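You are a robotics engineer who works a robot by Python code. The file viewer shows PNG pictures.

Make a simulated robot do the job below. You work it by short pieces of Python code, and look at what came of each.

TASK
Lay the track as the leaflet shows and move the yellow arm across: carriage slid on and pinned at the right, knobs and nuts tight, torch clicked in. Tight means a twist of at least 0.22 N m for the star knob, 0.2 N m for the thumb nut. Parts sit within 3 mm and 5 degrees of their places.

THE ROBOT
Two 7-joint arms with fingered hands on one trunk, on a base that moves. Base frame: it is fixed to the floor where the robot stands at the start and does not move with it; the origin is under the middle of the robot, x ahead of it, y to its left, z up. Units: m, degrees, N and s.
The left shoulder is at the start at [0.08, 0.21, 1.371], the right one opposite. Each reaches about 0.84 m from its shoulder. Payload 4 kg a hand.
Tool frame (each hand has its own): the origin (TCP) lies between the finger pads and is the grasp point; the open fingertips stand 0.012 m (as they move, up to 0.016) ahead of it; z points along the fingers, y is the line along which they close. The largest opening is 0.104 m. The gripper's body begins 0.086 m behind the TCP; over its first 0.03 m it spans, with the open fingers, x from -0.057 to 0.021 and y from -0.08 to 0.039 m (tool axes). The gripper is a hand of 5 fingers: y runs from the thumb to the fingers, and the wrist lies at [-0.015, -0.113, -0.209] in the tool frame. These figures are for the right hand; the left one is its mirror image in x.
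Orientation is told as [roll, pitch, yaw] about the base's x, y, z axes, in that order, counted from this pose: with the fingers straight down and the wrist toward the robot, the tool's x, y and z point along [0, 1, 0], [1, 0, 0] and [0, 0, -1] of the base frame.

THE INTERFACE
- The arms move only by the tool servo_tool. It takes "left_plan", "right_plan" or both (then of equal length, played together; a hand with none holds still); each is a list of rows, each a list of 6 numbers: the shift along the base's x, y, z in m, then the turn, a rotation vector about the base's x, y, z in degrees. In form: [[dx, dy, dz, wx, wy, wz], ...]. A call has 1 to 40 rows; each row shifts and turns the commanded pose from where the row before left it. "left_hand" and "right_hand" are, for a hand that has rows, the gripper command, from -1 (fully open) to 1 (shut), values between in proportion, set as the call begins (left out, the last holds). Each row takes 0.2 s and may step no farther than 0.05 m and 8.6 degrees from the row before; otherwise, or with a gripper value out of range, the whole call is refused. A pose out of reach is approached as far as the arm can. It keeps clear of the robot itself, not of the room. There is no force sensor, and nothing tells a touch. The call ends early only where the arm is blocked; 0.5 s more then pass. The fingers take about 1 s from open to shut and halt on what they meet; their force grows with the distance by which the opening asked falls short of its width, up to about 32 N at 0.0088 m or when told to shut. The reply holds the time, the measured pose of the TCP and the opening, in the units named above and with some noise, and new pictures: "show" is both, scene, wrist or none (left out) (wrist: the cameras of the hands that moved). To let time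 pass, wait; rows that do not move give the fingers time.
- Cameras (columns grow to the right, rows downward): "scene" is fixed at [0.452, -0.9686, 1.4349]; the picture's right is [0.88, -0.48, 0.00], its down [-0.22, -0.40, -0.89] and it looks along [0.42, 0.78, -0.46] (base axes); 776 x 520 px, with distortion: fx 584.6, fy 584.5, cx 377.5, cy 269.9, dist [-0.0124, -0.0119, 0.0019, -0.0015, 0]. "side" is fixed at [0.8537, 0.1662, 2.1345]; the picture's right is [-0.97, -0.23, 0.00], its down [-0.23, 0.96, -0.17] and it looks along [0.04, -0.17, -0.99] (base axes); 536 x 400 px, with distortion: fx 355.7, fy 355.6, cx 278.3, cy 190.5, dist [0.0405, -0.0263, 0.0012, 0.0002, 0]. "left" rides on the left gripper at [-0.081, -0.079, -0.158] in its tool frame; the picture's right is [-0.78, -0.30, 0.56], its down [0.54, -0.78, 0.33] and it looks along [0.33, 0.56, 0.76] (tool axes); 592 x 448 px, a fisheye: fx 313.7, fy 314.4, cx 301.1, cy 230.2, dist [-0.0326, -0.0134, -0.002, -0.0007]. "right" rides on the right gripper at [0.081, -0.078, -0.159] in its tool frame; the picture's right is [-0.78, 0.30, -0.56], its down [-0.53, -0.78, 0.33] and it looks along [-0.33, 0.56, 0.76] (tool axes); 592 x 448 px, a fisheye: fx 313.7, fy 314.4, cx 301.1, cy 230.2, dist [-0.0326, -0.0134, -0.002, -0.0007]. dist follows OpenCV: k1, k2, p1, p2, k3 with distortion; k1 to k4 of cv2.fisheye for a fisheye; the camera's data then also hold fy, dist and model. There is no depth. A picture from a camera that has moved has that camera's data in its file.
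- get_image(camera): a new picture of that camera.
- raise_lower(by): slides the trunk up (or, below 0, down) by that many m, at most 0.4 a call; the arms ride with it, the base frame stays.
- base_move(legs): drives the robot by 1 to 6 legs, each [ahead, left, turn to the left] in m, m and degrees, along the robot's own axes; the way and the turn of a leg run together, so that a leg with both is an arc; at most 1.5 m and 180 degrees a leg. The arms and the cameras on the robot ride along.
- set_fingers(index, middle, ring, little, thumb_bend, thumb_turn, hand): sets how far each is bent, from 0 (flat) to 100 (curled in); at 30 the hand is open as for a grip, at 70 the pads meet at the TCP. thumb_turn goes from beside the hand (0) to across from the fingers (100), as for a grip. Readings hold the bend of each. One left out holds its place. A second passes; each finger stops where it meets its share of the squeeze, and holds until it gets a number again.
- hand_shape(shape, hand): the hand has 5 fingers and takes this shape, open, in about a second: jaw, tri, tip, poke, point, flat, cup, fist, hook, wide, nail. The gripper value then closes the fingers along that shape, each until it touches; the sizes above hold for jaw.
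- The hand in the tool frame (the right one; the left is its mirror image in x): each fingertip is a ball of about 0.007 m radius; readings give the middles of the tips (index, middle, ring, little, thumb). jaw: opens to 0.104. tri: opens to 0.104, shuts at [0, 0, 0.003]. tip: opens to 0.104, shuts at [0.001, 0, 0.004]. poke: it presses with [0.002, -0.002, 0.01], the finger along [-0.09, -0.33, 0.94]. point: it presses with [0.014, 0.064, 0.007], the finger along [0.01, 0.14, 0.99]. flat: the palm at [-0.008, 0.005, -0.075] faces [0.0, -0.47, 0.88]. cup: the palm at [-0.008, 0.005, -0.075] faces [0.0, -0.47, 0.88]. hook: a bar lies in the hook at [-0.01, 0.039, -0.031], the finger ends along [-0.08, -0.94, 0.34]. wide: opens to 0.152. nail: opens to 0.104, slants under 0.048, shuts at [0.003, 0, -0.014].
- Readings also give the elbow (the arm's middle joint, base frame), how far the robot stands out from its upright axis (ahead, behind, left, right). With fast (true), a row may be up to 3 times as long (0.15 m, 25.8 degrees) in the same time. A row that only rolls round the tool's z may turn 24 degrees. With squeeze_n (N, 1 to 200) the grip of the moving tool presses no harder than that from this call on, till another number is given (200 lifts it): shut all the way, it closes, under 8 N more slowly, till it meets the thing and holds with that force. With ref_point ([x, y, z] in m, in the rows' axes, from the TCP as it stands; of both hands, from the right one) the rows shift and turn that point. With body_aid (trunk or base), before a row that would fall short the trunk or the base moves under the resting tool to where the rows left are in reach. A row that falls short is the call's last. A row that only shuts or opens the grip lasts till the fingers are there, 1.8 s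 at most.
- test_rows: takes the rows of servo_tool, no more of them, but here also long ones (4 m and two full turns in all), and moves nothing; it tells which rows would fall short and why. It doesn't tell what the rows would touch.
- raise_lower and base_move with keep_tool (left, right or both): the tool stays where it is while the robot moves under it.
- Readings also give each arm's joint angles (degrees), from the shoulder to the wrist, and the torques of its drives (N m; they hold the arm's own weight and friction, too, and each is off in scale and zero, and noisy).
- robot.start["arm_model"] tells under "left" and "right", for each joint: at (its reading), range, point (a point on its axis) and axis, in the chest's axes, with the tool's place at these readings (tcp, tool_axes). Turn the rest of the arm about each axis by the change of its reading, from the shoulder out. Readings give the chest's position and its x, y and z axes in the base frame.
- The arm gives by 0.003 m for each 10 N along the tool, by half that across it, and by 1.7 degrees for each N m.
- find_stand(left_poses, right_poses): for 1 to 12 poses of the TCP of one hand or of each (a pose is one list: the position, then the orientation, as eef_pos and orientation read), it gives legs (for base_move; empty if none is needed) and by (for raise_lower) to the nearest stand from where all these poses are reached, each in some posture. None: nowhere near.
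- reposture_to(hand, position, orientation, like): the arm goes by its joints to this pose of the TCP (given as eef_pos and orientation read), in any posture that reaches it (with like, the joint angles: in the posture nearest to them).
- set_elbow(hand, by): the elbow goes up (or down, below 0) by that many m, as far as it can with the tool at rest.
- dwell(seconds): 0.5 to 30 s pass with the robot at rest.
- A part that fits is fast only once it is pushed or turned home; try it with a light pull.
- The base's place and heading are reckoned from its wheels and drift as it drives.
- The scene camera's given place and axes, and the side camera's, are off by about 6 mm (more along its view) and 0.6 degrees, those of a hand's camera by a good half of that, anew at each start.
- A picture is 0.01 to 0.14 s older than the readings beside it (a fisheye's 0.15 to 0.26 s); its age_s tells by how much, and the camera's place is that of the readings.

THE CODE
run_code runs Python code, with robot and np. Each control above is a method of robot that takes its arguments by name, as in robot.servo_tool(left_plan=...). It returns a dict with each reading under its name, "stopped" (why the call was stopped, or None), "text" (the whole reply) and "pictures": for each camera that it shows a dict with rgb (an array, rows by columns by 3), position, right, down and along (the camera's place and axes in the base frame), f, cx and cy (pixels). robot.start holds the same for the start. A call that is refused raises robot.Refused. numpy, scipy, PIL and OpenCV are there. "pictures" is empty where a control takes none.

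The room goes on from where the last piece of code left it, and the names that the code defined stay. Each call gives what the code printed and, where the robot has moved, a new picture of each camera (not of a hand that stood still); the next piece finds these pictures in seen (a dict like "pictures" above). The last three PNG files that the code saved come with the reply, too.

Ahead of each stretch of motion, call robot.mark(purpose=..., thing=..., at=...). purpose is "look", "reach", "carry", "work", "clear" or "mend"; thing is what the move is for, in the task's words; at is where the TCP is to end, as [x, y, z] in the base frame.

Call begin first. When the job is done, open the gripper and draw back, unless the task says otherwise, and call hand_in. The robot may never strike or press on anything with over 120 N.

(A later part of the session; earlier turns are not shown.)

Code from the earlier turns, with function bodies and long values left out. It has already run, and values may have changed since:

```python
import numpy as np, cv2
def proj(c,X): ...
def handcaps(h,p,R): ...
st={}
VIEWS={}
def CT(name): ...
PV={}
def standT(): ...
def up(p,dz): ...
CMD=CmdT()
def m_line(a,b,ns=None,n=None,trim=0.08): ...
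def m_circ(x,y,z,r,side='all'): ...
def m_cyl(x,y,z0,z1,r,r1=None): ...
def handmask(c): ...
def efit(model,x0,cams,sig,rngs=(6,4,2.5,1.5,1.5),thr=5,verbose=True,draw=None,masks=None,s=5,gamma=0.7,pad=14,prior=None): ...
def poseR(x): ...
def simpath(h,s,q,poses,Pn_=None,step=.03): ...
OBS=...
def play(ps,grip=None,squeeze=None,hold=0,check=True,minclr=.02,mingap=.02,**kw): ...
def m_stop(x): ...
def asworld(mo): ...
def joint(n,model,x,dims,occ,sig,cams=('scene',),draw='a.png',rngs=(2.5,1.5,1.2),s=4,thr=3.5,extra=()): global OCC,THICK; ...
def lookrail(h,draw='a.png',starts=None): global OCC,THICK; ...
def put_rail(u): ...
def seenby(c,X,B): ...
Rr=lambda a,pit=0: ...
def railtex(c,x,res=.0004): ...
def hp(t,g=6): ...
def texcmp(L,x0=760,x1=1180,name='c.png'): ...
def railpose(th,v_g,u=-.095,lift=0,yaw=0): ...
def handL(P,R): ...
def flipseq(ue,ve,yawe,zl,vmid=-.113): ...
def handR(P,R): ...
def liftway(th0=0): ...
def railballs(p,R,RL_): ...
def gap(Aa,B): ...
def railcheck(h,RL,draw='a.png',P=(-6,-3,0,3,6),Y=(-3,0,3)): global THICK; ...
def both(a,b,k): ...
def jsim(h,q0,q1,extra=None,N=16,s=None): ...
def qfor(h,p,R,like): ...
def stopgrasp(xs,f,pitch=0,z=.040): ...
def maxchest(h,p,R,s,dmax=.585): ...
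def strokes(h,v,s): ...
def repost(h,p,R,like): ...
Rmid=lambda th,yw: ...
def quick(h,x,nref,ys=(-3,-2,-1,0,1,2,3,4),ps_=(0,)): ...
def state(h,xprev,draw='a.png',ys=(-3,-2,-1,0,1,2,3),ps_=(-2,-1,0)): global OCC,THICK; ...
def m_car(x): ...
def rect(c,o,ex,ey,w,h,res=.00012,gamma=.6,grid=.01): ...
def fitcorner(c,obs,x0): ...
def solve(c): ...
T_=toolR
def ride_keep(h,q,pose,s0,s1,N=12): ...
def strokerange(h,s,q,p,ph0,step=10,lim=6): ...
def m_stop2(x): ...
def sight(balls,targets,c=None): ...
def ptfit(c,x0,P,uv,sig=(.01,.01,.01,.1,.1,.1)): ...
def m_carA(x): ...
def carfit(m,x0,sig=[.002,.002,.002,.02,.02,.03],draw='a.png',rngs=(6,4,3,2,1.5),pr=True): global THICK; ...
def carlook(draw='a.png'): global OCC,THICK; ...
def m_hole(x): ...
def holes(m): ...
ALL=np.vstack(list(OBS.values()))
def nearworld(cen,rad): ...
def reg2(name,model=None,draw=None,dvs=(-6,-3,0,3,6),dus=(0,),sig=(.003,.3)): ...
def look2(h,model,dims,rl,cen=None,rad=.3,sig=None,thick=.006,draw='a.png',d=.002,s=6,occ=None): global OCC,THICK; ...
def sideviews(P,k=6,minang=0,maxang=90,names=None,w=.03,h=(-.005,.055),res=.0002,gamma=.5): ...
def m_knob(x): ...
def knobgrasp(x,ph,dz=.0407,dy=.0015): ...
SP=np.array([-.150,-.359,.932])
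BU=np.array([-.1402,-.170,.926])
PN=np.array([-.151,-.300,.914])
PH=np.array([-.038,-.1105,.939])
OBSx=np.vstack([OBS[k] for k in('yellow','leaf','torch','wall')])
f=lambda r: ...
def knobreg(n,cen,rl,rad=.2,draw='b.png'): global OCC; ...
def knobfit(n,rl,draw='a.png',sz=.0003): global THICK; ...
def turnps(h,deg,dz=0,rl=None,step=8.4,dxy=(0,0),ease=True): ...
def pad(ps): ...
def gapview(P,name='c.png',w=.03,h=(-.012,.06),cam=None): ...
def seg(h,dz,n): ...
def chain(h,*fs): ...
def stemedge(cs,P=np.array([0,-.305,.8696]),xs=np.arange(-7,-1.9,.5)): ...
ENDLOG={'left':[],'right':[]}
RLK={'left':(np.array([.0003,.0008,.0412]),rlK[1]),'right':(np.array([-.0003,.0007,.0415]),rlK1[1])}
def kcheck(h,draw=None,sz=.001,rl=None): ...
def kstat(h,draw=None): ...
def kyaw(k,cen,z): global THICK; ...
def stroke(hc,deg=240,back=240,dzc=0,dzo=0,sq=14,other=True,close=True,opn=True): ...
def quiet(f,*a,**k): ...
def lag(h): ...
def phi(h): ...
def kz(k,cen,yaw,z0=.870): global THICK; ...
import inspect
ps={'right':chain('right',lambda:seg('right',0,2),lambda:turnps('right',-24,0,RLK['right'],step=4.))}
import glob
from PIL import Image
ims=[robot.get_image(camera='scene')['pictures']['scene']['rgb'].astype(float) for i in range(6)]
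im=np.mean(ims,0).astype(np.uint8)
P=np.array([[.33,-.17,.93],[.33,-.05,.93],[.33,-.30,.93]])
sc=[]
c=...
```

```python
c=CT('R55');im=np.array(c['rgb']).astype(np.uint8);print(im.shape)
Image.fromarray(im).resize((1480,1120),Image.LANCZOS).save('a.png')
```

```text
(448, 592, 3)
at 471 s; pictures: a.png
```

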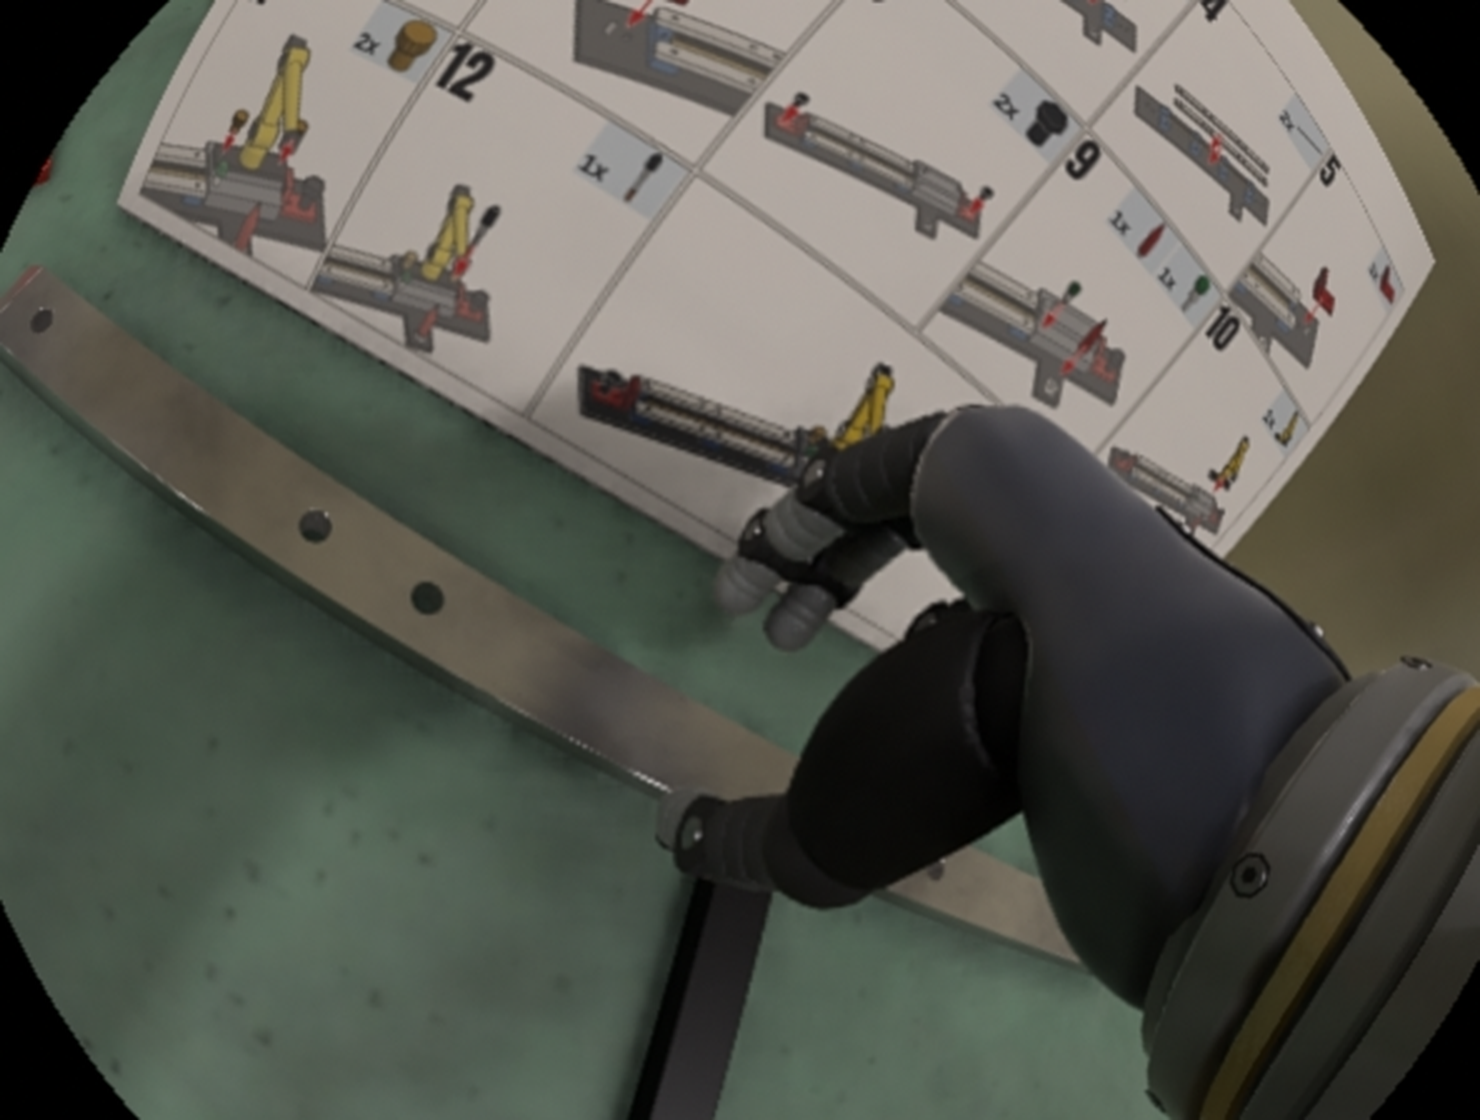

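```python
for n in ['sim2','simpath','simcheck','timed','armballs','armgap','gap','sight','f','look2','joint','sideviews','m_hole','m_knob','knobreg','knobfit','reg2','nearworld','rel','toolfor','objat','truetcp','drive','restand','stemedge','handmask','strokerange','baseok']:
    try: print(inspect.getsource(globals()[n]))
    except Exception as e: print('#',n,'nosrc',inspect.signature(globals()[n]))
print({k:np.array(v).shape for k,v in OBS.items()} if isinstance(OBS,dict) else type(OBS))
print(SP,BU,PN,PH)
```

```text
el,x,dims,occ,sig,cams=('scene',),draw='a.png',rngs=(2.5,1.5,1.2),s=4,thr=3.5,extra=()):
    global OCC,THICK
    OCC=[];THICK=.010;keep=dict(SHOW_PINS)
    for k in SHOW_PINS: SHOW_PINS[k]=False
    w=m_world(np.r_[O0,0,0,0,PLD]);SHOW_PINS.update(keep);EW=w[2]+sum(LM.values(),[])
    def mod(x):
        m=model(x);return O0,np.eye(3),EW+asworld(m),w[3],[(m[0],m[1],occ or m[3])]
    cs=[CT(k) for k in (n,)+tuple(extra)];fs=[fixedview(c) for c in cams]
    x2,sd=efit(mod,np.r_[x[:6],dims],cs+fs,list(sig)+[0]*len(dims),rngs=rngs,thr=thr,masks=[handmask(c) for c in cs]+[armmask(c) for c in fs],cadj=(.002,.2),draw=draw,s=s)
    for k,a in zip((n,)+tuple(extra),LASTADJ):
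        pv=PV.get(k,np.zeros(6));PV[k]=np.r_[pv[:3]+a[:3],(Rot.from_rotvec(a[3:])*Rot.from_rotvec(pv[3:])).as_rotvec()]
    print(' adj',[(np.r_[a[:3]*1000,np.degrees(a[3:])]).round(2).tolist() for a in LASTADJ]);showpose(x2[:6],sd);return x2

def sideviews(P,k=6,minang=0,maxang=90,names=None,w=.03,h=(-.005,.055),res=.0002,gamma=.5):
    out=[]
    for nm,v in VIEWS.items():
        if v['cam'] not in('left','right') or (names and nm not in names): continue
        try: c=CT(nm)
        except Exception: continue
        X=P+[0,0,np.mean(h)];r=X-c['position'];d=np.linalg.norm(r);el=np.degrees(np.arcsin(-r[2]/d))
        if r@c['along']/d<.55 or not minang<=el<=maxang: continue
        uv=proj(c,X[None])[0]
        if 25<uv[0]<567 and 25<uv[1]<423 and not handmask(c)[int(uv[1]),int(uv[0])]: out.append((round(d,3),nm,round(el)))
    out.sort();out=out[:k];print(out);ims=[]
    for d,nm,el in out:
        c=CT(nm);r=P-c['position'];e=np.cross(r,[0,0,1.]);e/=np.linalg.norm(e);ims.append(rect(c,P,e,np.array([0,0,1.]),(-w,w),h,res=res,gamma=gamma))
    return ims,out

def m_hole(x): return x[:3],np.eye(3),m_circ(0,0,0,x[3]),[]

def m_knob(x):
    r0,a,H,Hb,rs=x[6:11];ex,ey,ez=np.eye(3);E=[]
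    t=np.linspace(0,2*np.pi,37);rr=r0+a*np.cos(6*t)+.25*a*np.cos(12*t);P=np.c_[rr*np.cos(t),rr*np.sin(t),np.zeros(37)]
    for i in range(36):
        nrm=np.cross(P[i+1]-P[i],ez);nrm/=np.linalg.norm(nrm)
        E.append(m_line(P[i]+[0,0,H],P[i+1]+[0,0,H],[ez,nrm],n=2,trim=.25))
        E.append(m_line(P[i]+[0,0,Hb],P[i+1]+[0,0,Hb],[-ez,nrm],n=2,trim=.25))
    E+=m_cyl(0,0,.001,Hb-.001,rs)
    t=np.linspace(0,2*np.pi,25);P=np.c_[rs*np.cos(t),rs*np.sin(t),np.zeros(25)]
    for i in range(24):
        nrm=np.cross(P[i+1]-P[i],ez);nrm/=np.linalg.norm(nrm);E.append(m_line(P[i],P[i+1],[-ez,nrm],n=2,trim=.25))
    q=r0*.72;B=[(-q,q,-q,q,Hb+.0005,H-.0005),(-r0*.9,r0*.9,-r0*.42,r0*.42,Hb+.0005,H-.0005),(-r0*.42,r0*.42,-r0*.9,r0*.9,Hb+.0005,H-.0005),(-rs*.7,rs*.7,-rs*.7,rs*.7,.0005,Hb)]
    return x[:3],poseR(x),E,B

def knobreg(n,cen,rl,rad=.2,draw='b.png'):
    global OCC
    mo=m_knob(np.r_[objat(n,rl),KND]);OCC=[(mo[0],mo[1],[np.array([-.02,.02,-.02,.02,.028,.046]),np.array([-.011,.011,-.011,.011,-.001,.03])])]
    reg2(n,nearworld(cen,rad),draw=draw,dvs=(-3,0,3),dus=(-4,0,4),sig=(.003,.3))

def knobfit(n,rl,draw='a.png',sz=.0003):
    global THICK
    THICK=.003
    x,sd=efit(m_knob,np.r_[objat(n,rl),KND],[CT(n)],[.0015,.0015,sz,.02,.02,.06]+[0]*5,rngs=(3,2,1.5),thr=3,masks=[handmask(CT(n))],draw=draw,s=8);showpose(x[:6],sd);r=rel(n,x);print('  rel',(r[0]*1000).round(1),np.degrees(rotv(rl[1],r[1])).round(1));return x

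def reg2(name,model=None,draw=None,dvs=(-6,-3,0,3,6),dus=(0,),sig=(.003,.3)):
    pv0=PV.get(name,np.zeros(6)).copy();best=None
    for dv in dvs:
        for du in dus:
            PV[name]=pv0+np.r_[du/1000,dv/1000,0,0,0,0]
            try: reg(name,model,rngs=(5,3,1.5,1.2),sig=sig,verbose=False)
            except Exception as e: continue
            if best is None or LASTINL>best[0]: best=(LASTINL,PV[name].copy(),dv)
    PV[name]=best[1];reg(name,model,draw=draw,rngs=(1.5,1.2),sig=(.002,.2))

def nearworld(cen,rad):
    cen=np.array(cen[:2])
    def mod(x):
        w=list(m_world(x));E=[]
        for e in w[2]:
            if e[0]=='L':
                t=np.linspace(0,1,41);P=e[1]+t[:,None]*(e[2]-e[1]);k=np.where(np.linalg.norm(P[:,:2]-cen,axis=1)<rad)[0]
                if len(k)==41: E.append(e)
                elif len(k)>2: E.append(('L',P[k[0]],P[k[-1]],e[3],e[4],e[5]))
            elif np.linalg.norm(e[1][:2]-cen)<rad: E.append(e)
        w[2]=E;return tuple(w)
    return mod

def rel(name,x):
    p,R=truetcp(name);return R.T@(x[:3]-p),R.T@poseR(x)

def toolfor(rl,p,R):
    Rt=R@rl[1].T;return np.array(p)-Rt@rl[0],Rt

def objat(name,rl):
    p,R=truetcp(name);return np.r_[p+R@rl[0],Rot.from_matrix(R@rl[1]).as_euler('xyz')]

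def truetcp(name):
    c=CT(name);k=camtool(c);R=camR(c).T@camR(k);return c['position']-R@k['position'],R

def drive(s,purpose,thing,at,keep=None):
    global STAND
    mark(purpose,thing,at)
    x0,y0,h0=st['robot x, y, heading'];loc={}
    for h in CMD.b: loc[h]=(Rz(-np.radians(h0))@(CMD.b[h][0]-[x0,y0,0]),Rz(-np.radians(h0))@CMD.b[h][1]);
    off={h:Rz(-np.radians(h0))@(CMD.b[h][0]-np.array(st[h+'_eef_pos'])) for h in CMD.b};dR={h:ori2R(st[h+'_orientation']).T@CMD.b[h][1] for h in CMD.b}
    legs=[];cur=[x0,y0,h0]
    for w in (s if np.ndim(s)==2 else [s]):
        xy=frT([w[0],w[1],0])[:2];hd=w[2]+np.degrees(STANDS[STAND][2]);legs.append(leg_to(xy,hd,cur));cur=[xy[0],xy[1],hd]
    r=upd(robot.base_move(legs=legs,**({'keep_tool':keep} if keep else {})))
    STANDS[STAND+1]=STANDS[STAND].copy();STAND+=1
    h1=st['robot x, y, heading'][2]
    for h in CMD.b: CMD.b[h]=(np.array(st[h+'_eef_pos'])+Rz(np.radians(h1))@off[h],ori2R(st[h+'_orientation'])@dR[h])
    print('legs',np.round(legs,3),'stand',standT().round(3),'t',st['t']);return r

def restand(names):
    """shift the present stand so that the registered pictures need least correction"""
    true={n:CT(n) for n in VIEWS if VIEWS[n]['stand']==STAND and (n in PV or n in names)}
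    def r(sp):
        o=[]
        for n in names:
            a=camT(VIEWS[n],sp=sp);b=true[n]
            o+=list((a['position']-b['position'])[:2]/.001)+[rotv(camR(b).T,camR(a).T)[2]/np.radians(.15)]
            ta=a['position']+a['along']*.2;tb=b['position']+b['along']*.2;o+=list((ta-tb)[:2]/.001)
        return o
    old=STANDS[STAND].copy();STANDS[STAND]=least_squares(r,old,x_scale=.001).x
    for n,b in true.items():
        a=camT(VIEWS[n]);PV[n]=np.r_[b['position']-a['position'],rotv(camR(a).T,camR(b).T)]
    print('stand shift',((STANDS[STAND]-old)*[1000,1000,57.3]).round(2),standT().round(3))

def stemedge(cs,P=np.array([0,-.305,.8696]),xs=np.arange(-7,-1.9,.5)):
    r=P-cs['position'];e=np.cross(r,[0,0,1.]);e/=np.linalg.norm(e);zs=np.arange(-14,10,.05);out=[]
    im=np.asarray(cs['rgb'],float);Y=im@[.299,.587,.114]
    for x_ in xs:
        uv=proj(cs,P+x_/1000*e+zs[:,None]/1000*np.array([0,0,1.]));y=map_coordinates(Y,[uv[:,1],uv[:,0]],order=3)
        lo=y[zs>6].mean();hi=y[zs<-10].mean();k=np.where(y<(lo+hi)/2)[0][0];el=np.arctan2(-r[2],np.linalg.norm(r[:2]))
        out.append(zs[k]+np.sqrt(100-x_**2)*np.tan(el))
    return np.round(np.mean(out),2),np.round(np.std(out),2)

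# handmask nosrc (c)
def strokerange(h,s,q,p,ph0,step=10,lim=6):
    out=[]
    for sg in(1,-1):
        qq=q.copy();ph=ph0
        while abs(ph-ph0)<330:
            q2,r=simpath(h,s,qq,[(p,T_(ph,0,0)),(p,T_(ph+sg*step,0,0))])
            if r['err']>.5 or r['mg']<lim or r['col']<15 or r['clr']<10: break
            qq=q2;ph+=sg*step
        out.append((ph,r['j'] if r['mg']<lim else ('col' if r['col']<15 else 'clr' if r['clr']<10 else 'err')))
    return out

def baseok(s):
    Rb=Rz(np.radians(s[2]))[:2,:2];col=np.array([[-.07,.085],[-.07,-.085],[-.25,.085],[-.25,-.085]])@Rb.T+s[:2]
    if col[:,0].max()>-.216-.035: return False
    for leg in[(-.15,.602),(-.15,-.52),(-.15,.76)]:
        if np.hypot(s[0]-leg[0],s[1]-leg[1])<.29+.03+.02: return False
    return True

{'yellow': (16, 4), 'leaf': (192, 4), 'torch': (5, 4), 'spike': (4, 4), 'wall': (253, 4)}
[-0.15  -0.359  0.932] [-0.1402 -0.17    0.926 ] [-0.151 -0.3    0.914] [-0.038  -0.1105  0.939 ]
at 471 s; pictures: none, as the robot has not moved
```

```python
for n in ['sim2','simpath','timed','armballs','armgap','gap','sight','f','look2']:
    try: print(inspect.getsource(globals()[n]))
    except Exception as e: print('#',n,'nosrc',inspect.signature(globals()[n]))
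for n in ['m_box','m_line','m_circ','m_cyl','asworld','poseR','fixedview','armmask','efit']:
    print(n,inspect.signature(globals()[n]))
print(np.round(OBS['torch'],3),np.round(OBS['spike'],3))
print(type(ALL),np.shape(ALL))
```

```text
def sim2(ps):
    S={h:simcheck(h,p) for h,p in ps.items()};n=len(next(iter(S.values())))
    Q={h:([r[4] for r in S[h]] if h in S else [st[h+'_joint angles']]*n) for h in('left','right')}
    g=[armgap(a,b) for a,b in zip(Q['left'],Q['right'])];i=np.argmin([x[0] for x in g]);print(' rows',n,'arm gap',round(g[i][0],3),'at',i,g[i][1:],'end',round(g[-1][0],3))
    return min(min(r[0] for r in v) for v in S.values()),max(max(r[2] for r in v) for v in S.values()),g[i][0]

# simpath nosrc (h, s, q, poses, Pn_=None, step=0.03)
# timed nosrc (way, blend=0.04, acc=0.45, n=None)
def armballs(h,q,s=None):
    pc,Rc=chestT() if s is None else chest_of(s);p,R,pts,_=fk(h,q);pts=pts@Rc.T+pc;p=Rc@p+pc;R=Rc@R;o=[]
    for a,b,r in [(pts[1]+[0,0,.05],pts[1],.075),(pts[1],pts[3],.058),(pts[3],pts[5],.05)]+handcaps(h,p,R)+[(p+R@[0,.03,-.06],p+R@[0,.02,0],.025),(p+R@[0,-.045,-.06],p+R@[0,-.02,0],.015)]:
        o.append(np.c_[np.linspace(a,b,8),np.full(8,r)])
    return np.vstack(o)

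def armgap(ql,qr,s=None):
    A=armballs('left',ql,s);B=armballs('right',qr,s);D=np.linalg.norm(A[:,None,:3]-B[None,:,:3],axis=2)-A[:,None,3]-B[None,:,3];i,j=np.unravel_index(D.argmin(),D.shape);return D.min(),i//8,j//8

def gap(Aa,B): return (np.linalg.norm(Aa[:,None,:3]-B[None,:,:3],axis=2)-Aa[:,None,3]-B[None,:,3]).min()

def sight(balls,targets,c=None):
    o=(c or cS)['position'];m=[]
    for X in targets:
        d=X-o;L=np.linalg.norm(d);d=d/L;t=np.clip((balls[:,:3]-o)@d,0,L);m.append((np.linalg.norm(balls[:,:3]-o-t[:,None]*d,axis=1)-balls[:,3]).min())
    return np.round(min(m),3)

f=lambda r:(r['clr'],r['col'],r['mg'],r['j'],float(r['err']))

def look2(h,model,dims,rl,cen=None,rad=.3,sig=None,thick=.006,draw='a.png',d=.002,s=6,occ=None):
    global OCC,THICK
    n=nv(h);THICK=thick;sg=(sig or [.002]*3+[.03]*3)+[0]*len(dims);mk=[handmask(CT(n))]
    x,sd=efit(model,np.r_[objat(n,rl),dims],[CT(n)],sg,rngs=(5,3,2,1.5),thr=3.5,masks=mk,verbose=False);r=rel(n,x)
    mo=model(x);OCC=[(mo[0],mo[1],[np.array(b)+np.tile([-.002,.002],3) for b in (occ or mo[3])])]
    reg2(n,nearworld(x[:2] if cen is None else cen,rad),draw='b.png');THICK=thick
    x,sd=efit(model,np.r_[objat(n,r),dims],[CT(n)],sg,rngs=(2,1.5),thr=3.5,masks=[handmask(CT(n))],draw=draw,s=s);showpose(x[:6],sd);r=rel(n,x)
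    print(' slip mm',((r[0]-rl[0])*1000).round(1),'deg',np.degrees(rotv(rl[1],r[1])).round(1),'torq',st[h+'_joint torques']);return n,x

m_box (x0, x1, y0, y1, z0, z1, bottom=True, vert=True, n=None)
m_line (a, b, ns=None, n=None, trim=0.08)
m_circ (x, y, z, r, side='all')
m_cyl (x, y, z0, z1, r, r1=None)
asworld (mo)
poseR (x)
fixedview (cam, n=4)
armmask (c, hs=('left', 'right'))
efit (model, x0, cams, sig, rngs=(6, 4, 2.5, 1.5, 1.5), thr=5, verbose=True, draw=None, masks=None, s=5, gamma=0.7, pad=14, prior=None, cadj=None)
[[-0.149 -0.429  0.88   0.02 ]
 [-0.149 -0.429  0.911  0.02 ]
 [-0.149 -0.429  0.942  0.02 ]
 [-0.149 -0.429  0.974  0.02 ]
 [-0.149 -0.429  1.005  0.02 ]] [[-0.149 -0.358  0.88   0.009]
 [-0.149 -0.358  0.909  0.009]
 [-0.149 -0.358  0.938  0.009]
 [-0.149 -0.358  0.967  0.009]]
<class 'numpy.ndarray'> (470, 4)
at 471 s; pictures: none, as the robot has not moved
```

```python
def bestviews(P,k=8,mask=True,cams=('left','right')):
    out=[]
    for nm,v in VIEWS.items():
        if v['cam'] not in cams: continue
        try: c=CT(nm)
        except Exception: continue
        r=P-c['position'];d=np.linalg.norm(r,axis=1)
        if ((r@c['along'])/d<.5).any(): continue
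        uv=proj(c,P)
        if not((uv[:,0]>10)&(uv[:,0]<582)&(uv[:,1]>10)&(uv[:,1]<438)).all(): continue
        m=handmask(c);hid=np.mean([m[int(b),int(a)] for a,b in uv])
        if mask and hid>.34: continue
        rm=r.mean(0);out.append((round(d.mean(),3),nm,round(hid,2),'az',round(np.degrees(np.arctan2(rm[1],rm[0]))),'el',round(np.degrees(np.arctan2(-rm[2],np.hypot(*rm[:2]))))))
    out.sort();return out[:k]
PY=np.array([[-.02,.45,.88],[-.02,.57,.88],[-.02,.509,.95],[.03,.509,1.05],[-.159,.509,1.04],[-.08,.509,1.05]])
for o in bestviews(PY,30): print(o)
```

```text
(np.float64(0.334), 'L172', np.float64(0.0), 'az', 113, 'el', 16)
(np.float64(0.342), 'L187', np.float64(0.17), 'az', 109, 'el', 16)
(np.float64(0.702), 'R149', np.float64(0.0), 'az', 75, 'el', 6)
(np.float64(0.702), 'R151', np.float64(0.0), 'az', 75, 'el', 6)
(np.float64(0.716), 'R146', np.float64(0.0), 'az', 75, 'el', 12)
(np.float64(0.937), 'R155', np.float64(0.0), 'az', 93, 'el', 7)
(np.float64(0.937), 'R159', np.float64(0.0), 'az', 93, 'el', 6)
(np.float64(0.938), 'R157', np.float64(0.0), 'az', 92, 'el', 6)
(np.float64(0.938), 'R163', np.float64(0.0), 'az', 93, 'el', 6)
(np.float64(0.938), 'R178', np.float64(0.0), 'az', 93, 'el', 6)
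(np.float64(0.94), 'R153', np.float64(0.0), 'az', 93, 'el', 8)
at 471 s; pictures: none, as the robot has not moved
```

```python
c=CT('L172');print(c['position'])
Image.fromarray(np.array(c['rgb']).astype(np.uint8)).resize((1184,896),Image.LANCZOS).save('b.png')
im=rect(c,np.array([0,.509,.85]),np.array([1.,0,0]),np.array([0,0,1.]),(-.22,.10),(-.02,.26),res=.00025,gamma=.7)
print(type(im));(im if isinstance(im,Image.Image) else Image.fromarray(im)).save('a.png')
```

```text
[0.0777 0.2275 1.0659]
<class 'numpy.ndarray'>
at 471 s; pictures: b.png, a.png
```

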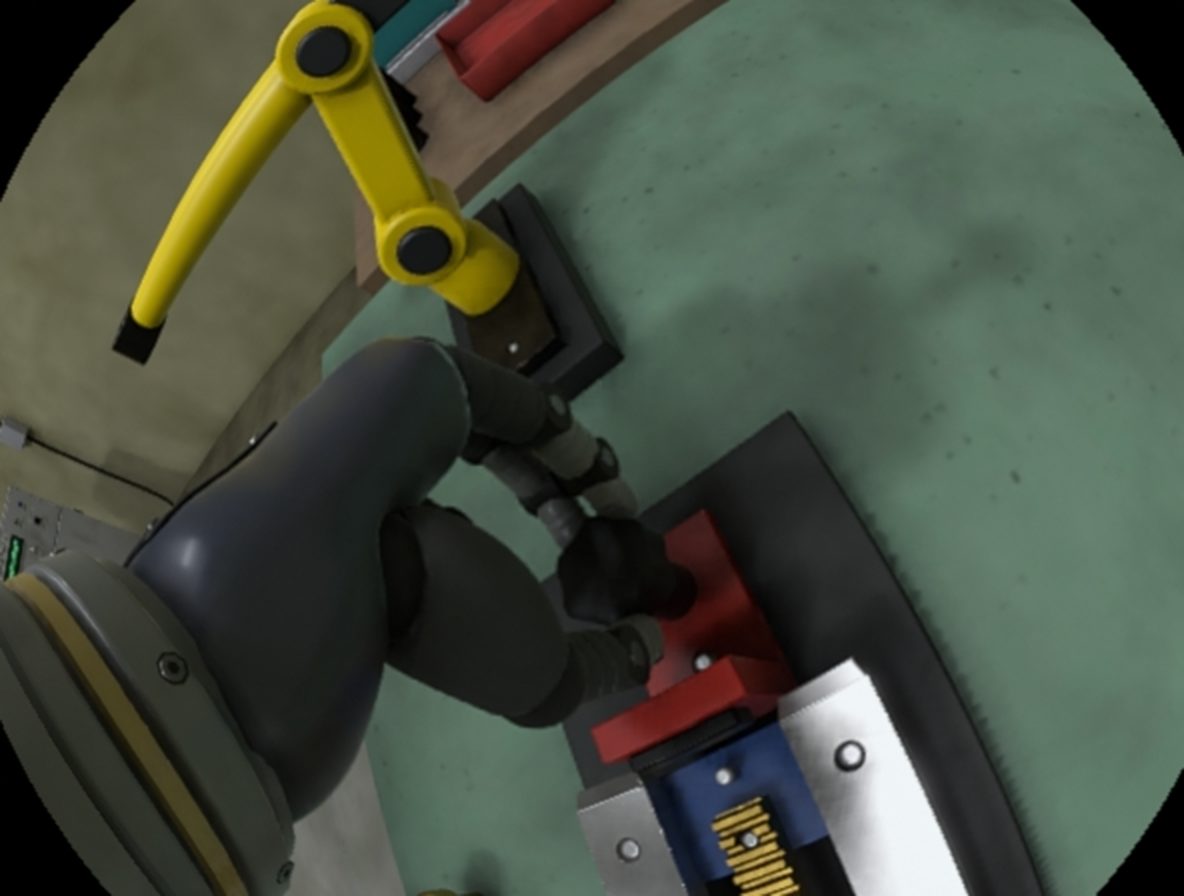

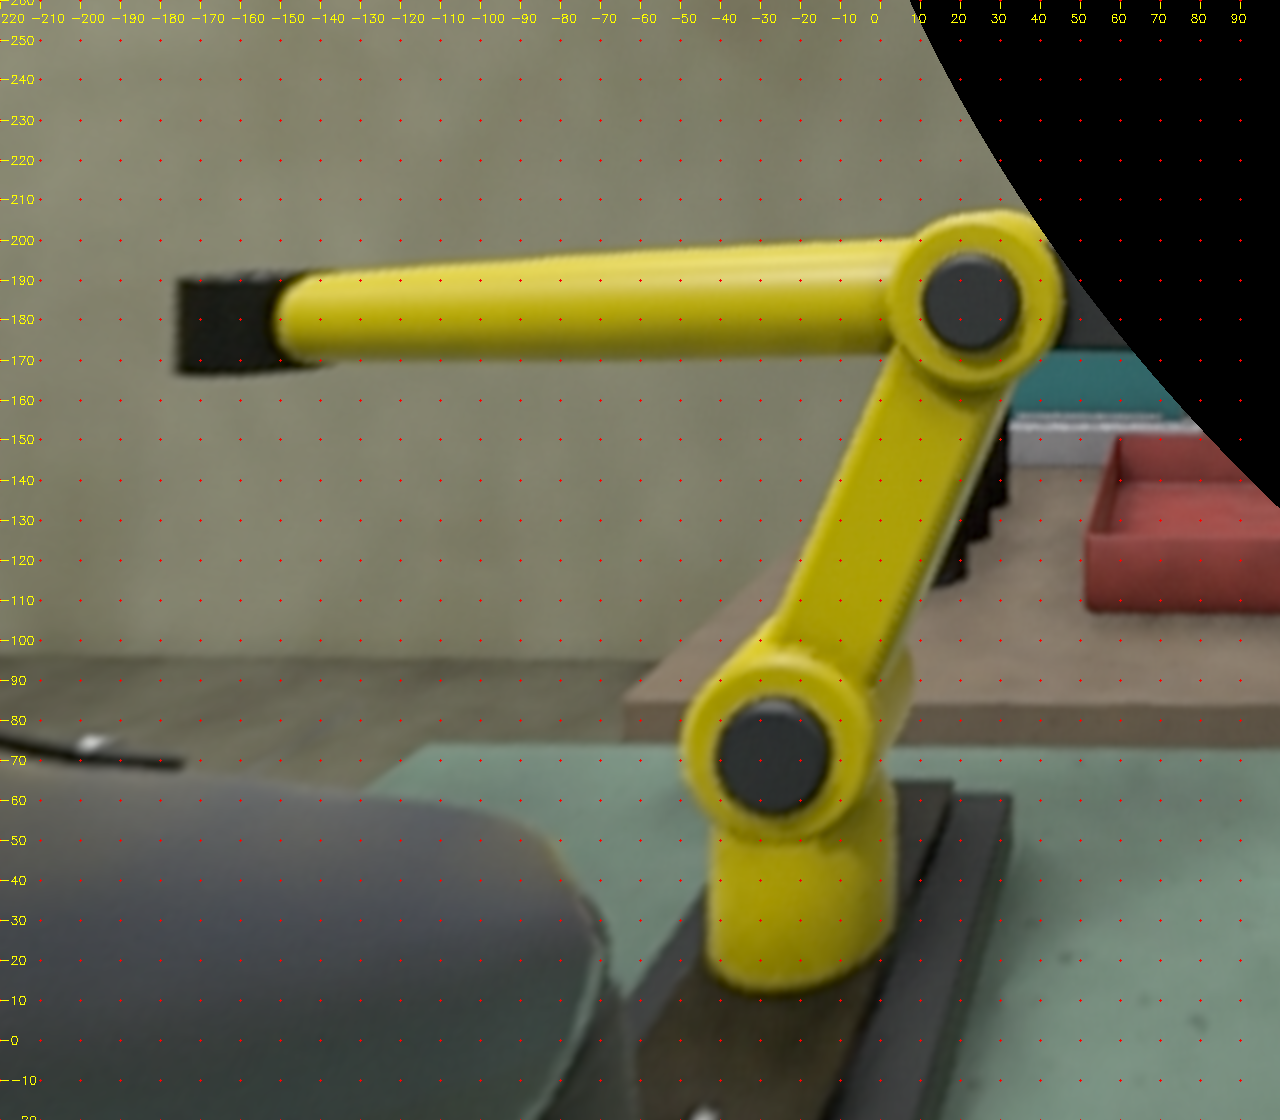

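```python
PS=np.array([[-.150,-.359,.885],[-.150,-.359,.93],[-.150,-.359,.972]]);PP=np.array([[-.151,-.300,.885],[-.151,-.300,.918]])
for o in bestviews(PS,10): print(o)
print()
for o in bestviews(PP,14): print(o)
ims,o=sideviews(np.array([-.150,-.359,.8805]),k=4,maxang=60,w=.03,h=(-.01,.105),res=.0002)
Image.fromarray(np.hstack(ims)).save('a.png')
ims,o=sideviews(np.array([-.151,-.300,.8805]),k=5,maxang=60,w=.025,h=(-.01,.05),res=.00015)
Image.fromarray(np.hstack(ims)).save('b.png')
```

```text
(np.float64(0.213), 'R159', np.float64(0.0), 'az', 158, 'el', 42)
(np.float64(0.216), 'R157', np.float64(0.0), 'az', 158, 'el', 43)
(np.float64(0.216), 'R178', np.float64(0.0), 'az', 159, 'el', 39)
(np.float64(0.218), 'R163', np.float64(0.0), 'az', 159, 'el', 40)
(np.float64(0.22), 'R155', np.float64(0.0), 'az', 159, 'el', 44)
(np.float64(0.234), 'R153', np.float64(0.0), 'az', 159, 'el', 47)
(np.float64(0.27), 'R193', np.float64(0.33), 'az', -135, 'el', 30)
(np.float64(0.272), 'R182', np.float64(0.33), 'az', -135, 'el', 30)
(np.float64(0.299), 'R123', np.float64(0.0), 'az', 158, 'el', 66)
(np.float64(0.299), 'R126', np.float64(0.0), 'az', 158, 'el', 66)

(np.float64(0.167), 'R180', np.float64(0.0), 'az', 179, 'el', 76)
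(np.float64(0.173), 'R113', np.float64(0.0), 'az', 159, 'el', 65)
(np.float64(0.174), 'R112', np.float64(0.0), 'az', 159, 'el', 65)
(np.float64(0.189), 'R111', np.float64(0.0), 'az', 160, 'el', 67)
(np.float64(0.191), 'L22', np.float64(0.0), 'az', -93, 'el', 37)
(np.float64(0.195), 'R179', np.float64(0.0), 'az', 130, 'el', 56)
(np.float64(0.196), 'L21', np.float64(0.0), 'az', -93, 'el', 38)
(np.float64(0.203), 'L20', np.float64(0.0), 'az', -94, 'el', 41)
(np.float64(0.208), 'R109', np.float64(0.0), 'az', 160, 'el', 67)
(np.float64(0.253), 'R159', np.float64(0.0), 'az', 142, 'el', 42)
(np.float64(0.255), 'R178', np.float64(0.0), 'az', 143, 'el', 40)
(np.float64(0.256), 'R157', np.float64(0.0), 'az', 141, 'el', 43)
(np.float64(0.257), 'R163', np.float64(0.0), 'az', 143, 'el', 41)
(np.float64(0.26), 'R155', np.float64(0.0), 'az', 142, 'el', 44)
[(np.float64(0.212), 'R159', 42), (np.float64(0.214), 'R178', 40), (np.float64(0.215), 'R157', 43), (np.float64(0.216), 'R163', 40)]
[(np.float64(0.191), 'L22', 37), (np.float64(0.196), 'L21', 38), (np.float64(0.196), 'R179', 56), (np.float64(0.203), 'L20', 41), (np.float64(0.253), 'R159', 42)]
at 471 s; pictures: a.png, b.png
```

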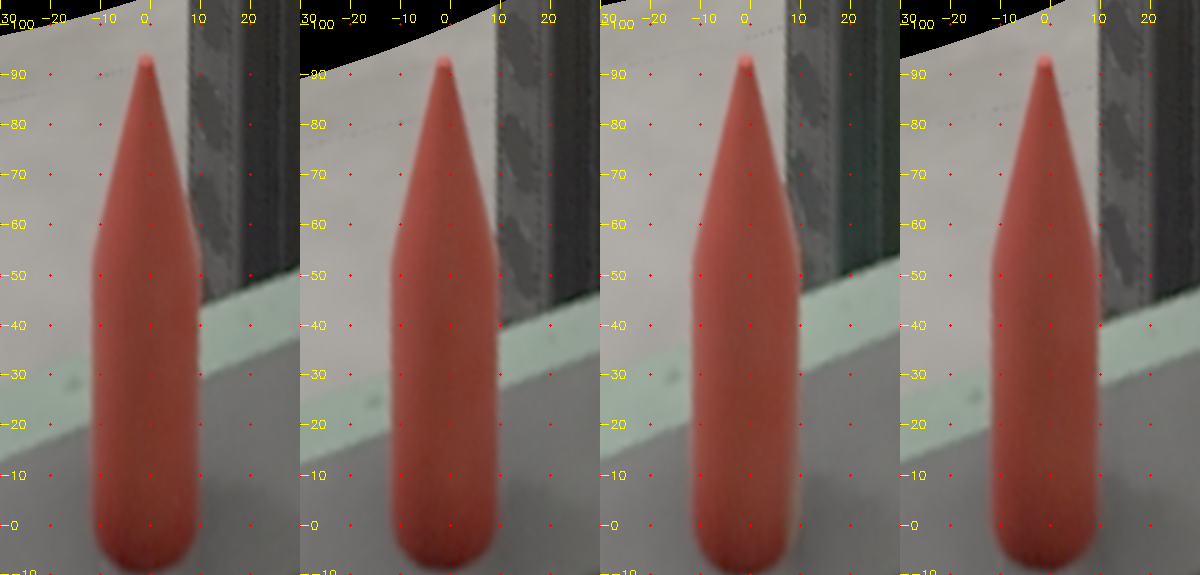

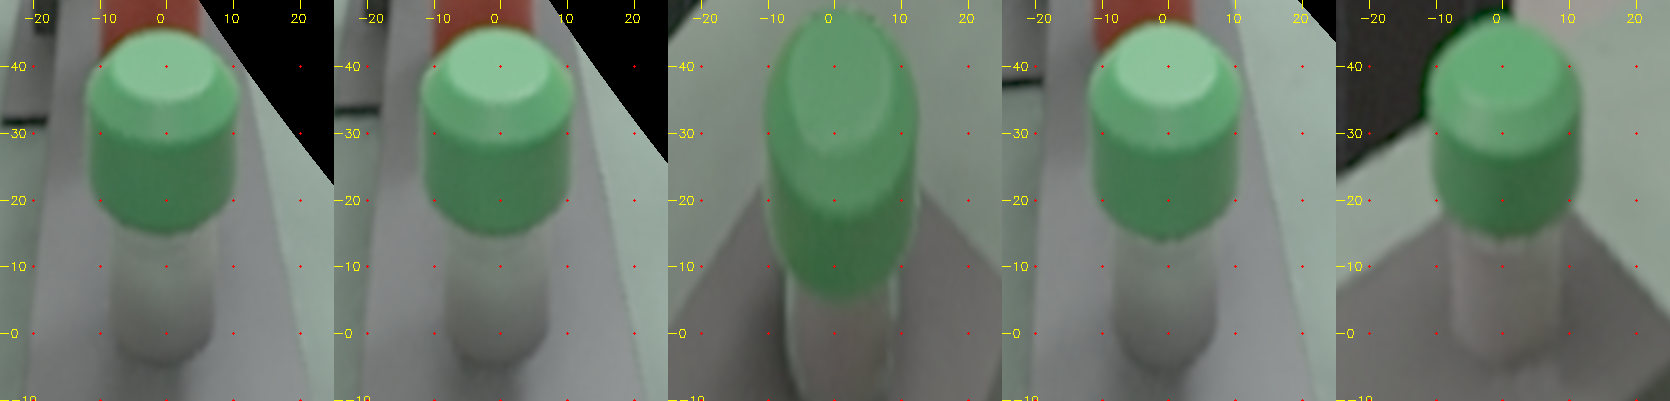

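```python
for n in ['m_cyl','m_circ','m_line']:
    print(n,[type(e) for e in (globals()[n](0,0,0,.01,.005) if n=='m_cyl' else globals()[n](0,0,0,.01) if n=='m_circ' else [globals()[n]([0,0,0],[0,0,1])])])
print(m_cyl(0,0,0,.01,.005)[0],m_circ(0,0,0,.01)[0])
def ring(z,r,nz,n=16):
    t=np.linspace(0,2*np.pi,n+1);P=np.c_[r*np.cos(t),r*np.sin(t),np.full(n+1,z)]/[np.cos(np.pi/n)**.5,np.cos(np.pi/n)**.5,1];E=[]
    for i in range(n):
        nr=(P[i]+P[i+1])*[1,1,0];nr/=np.linalg.norm(nr);E.append(m_line(P[i],P[i+1],[np.array([0,0,float(nz)]),nr],n=2,trim=.25))
    return E
def m_spike(x):
    r,H,Ht,rt,L,rs=x[6:12]
    E=m_cyl(0,0,.001,H-.002,r)+m_cyl(0,0,H+.002,Ht-.001,r-(r-rt)*.002/(Ht-H),rt+(r-rt)*.001/(Ht-H))+ring(0,r,-1,24)+m_circ(0,0,Ht,rt)
    if L>0: E+=m_cyl(0,0,-L+.003,-.001,rs)
    q=r*.7;return x[:3],poseR(x),E,[(-q,q,-q,q,.0005,H),(-q/2,q/2,-q/2,q/2,H,(H+Ht)/2)]
def m_pin(x):
    r,H0,H1,H2,r2,rc,L,rs=x[6:14]
    E=m_cyl(0,0,H0+.001,H1-.001,r)+ring(H0,r,-1,24)+m_circ(0,0,H1,r)+m_circ(0,0,H2,r2)+m_cyl(0,0,.001,H0,rc)+ring(0,rc,-1,16)
    if L>0: E+=m_cyl(0,0,-L+.003,-.001,rs)
    q=r*.7;k=rc*.7;return x[:3],poseR(x),E,[(-q,q,-q,q,H0+.0005,H1-.0005),(-k,k,-k,k,.0005,H0)]
OCC=[];THICK=.004
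for n in ['R159','R178','R180','R179','R113','L22','R193','R123']: print(n,(PV.get(n,np.zeros(6))[:3]*1000).round(1) if n in PV else None)
cs=[CT(n) for n in ['R159','R178','R193','R123']]
SPD=[.0105,.052,.092,.0015,0,.006]
xs,sd=efit(m_spike,np.r_[-.150,-.3585,.8805,0,0,0,SPD],cs,[.003,.003,.003,.01,.01,0,.001,.003,.003,.0005,0,0],rngs=(4,2.5,1.5),thr=3,masks=[handmask(c) for c in cs],draw='a.png',s=5);print((xs*1000).round(1),(np.array(sd)*1000).round(1))
cs=[CT(n) for n in ['R159','R180','R179','R113','L22']]
PND=[.011,.024,.036,.040,.0075,.008,0,.004]
xp,sd=efit(m_pin,np.r_[-.151,-.300,.8805,0,0,0,PND],cs,[.003,.003,.003,.01,.01,0,.001,.002,.002,.002,.001,.001,0,0],rngs=(4,2.5,1.5),thr=3,masks=[handmask(c) for c in cs],draw='b.png',s=6);print((xp*1000).round(1),(np.array(sd)*1000).round(1))
```

```text
m_cyl [<class 'tuple'>]
m_circ [<class 'tuple'>]
m_line [<class 'tuple'>]
('S', array([0., 0., 0.]), 0, 0.01, 0.005, 0.005) ('C', array([0., 0., 0.]), 0.01, 'all')
R159 [ 0.6  0.6 -0.1]
R178 [-0.6 -0.6 -0.2]
R180 [-0.1 -0.   0.1]
R179 [ 0.2 -1.3 -1.5]
R113 [ 2.  -0.5 -1.6]
L22 [-0.9  1.9 -1. ]
R193 [-1.3  1.7 -0.9]
R123 [ 0.  -0.1  0.1]
n 420 of 424 mad 0.17 inl 0.91
[-149.6 -360.4  884.3    0.5    6.4    0.    10.6   50.3   89.9    1.4    0.     6. ] [0.1 0.1 0.2 1.6 3.4 0.  0.  0.6 0.3 0.1 0.  0. ]
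n 585 of 660 mad 0.44 inl 0.6
[-150.2 -300.1  882.4    1.3    1.4    0.    11.2   22.2   34.7   38.5    8.     7.9    0.     4. ] [0.1 0.1 0.2 3.  2.8 0.  0.  0.3 0.2 0.2 0.1 0.1 0.  0. ]
at 471 s; pictures: a.png, b.png
```

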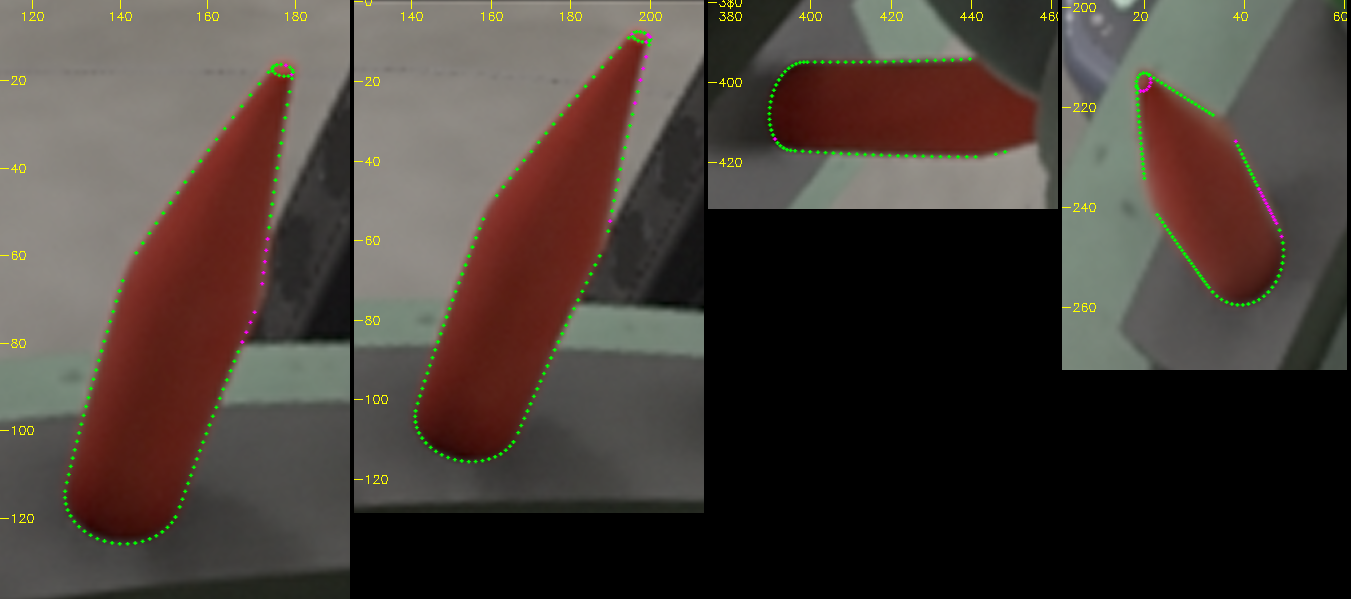

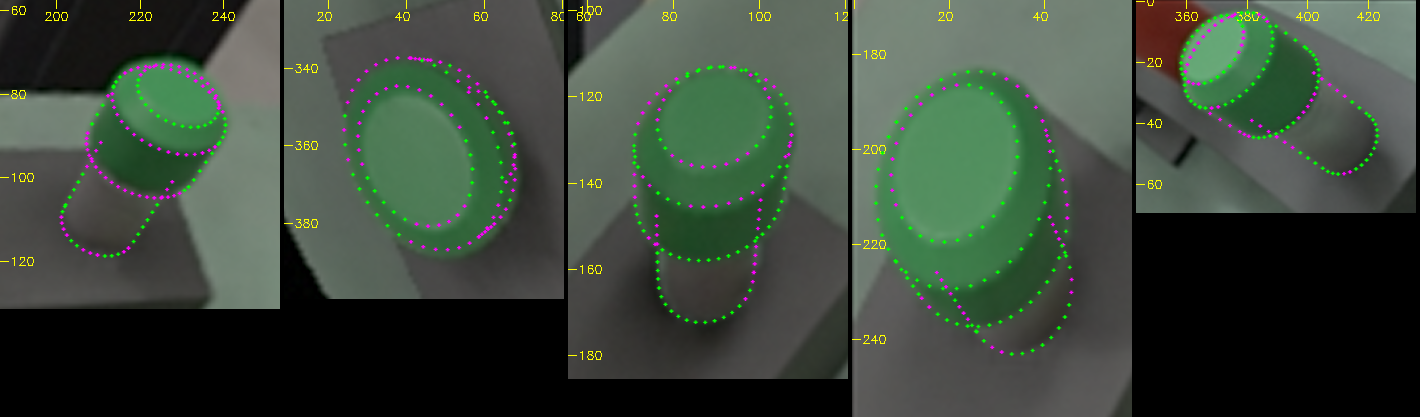

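```python
SPD=[.0106,.0505,.090,.0014,0,.006];PND=[.0111,.022,.0345,.0385,.0075,.008,0,.004]
ZH=.8835
sK=standT();print(sK)
SP=np.array([-.1496,-.3602,ZH+.046]);BU=np.array([-.1402,-.170,.8753+.046]);PN=np.array([-.150,-.300,ZH+.032]);PH=np.array([-.0383,-.111,.9052+.032])
ql=np.array(st['left_joint angles']);qr=np.array(st['right_joint angles']);pl=CMD['left'][0];pr=CMD['right'][0]
LQ={}
for phs in [(-15,-30,-15,-30),(-30,-30,-30,-45),(-45,-45,-45,-60),(0,-15,0,-15),(-60,-60,-60,-60)]:
    q=ql.copy();prev=(pl,T_(29));out=[]
    q,r=simpath('left',sK,q,[prev,(up(pl,.07),T_(29))],OBSx('spike'));prev=(up(pl,.07),T_(29))
    for nm,P,ph in zip(('SP','BU','PN','PH'),(SP,BU,PN,PH),phs):
        q,r=simpath('left',sK,q,[prev,(up(P,.07),T_(ph)),(P,T_(ph))],OBSx('spike'));out.append((nm,ph,f(r)));LQ[(phs,nm)]=q.copy()
        q,_=simpath('left',sK,q,[(P,T_(ph)),(up(P,.07),T_(ph))],OBSx('spike'));prev=(up(P,.07),T_(ph))
    print(out)
```

```text
[-0.5052 -0.0392  0.1953  1.3837]
Traceback (most recent call last):
  File "code272", line 9, in <module>
    q,r=simpath('left',sK,q,[prev,(up(pl,.07),T_(29))],OBSx('spike'));prev=(up(pl,.07),T_(29))
                                                       ~~~~^^^^^^^^^
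TypeError: 'numpy.ndarray' object is not callable
at 471 s; pictures: none, as the robot has not moved
```

```python
def obs(*ex): return np.vstack([v for k,v in OBS.items() if k not in ex])
LQ={}
for phs in [(-15,-30,-15,-30),(-30,-30,-30,-45),(-45,-45,-45,-60),(0,-15,0,-15),(-60,-60,-60,-60)]:
    q=ql.copy();prev=(pl,T_(29));out=[]
    q,r=simpath('left',sK,q,[prev,(up(pl,.07),T_(29))],obs('spike'));prev=(up(pl,.07),T_(29))
    for nm,P,ph in zip(('SP','BU','PN','PH'),(SP,BU,PN,PH),phs):
        q,r=simpath('left',sK,q,[prev,(up(P,.07),T_(ph)),(P,T_(ph))],obs('spike'));out.append((nm,ph,f(r)));LQ[(phs,nm)]=q.copy()
        q,_=simpath('left',sK,q,[(P,T_(ph)),(up(P,.07),T_(ph))],obs('spike'));prev=(up(P,.07),T_(ph))
    print(out)
print(r.keys())
for a,b,r_ in handcaps('left',np.zeros(3),np.eye(3)): print(np.round(a,3),np.round(b,3),r_)
```

```text
[('SP', -15, (24, 151, 24, 6, 0.0)), ('BU', -30, (70, 232, 35, 6, 0.0)), ('PN', -15, (83, 234, 33, 6, 0.0)), ('PH', -30, (118, 256, 34, 6, 0.0))]
[('SP', -30, (19, 146, 30, 6, 0.0)), ('BU', -30, (66, 232, 37, 6, 0.0)), ('PN', -30, (78, 245, 38, 6, 0.0)), ('PH', -45, (113, 267, 42, 6, 0.0))]
[('SP', -45, (14, 141, 35, 6, 0.0)), ('BU', -45, (61, 242, 45, 6, 0.0)), ('PN', -45, (73, 254, 46, 6, 0.0)), ('PH', -60, (108, 276, 50, 6, 0.0))]
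[('SP', 0, (26, 157, 18, 6, 0.1)), ('BU', -15, (73, 229, 26, 6, 0.1)), ('PN', 0, (73, 223, 25, 6, 0.0)), ('PH', -15, (122, 248, 26, 6, 0.0))]
[('SP', -60, (8, 138, 40, 6, 0.0)), ('BU', -60, (57, 255, 50, 6, 0.0)), ('PN', -60, (67, 264, 51, 6, 0.0)), ('PH', -60, (103, 285, 52, 6, 0.0))]
dict_keys(['clr', 'col', 'mg', 'j', 'q4', 'err'])
[ 0.015 -0.113 -0.209] [ 0.015 -0.05  -0.125] 0.048
[ 0.015 -0.04  -0.112] [ 0.018  0.015 -0.075] 0.04
[-0.081 -0.078 -0.159] [-0.085 -0.09  -0.175] 0.022
[-0.081 -0.085 -0.17 ] [ 0.015 -0.085 -0.17 ] 0.008
at 471 s; pictures: none, as the robot has not moved
```

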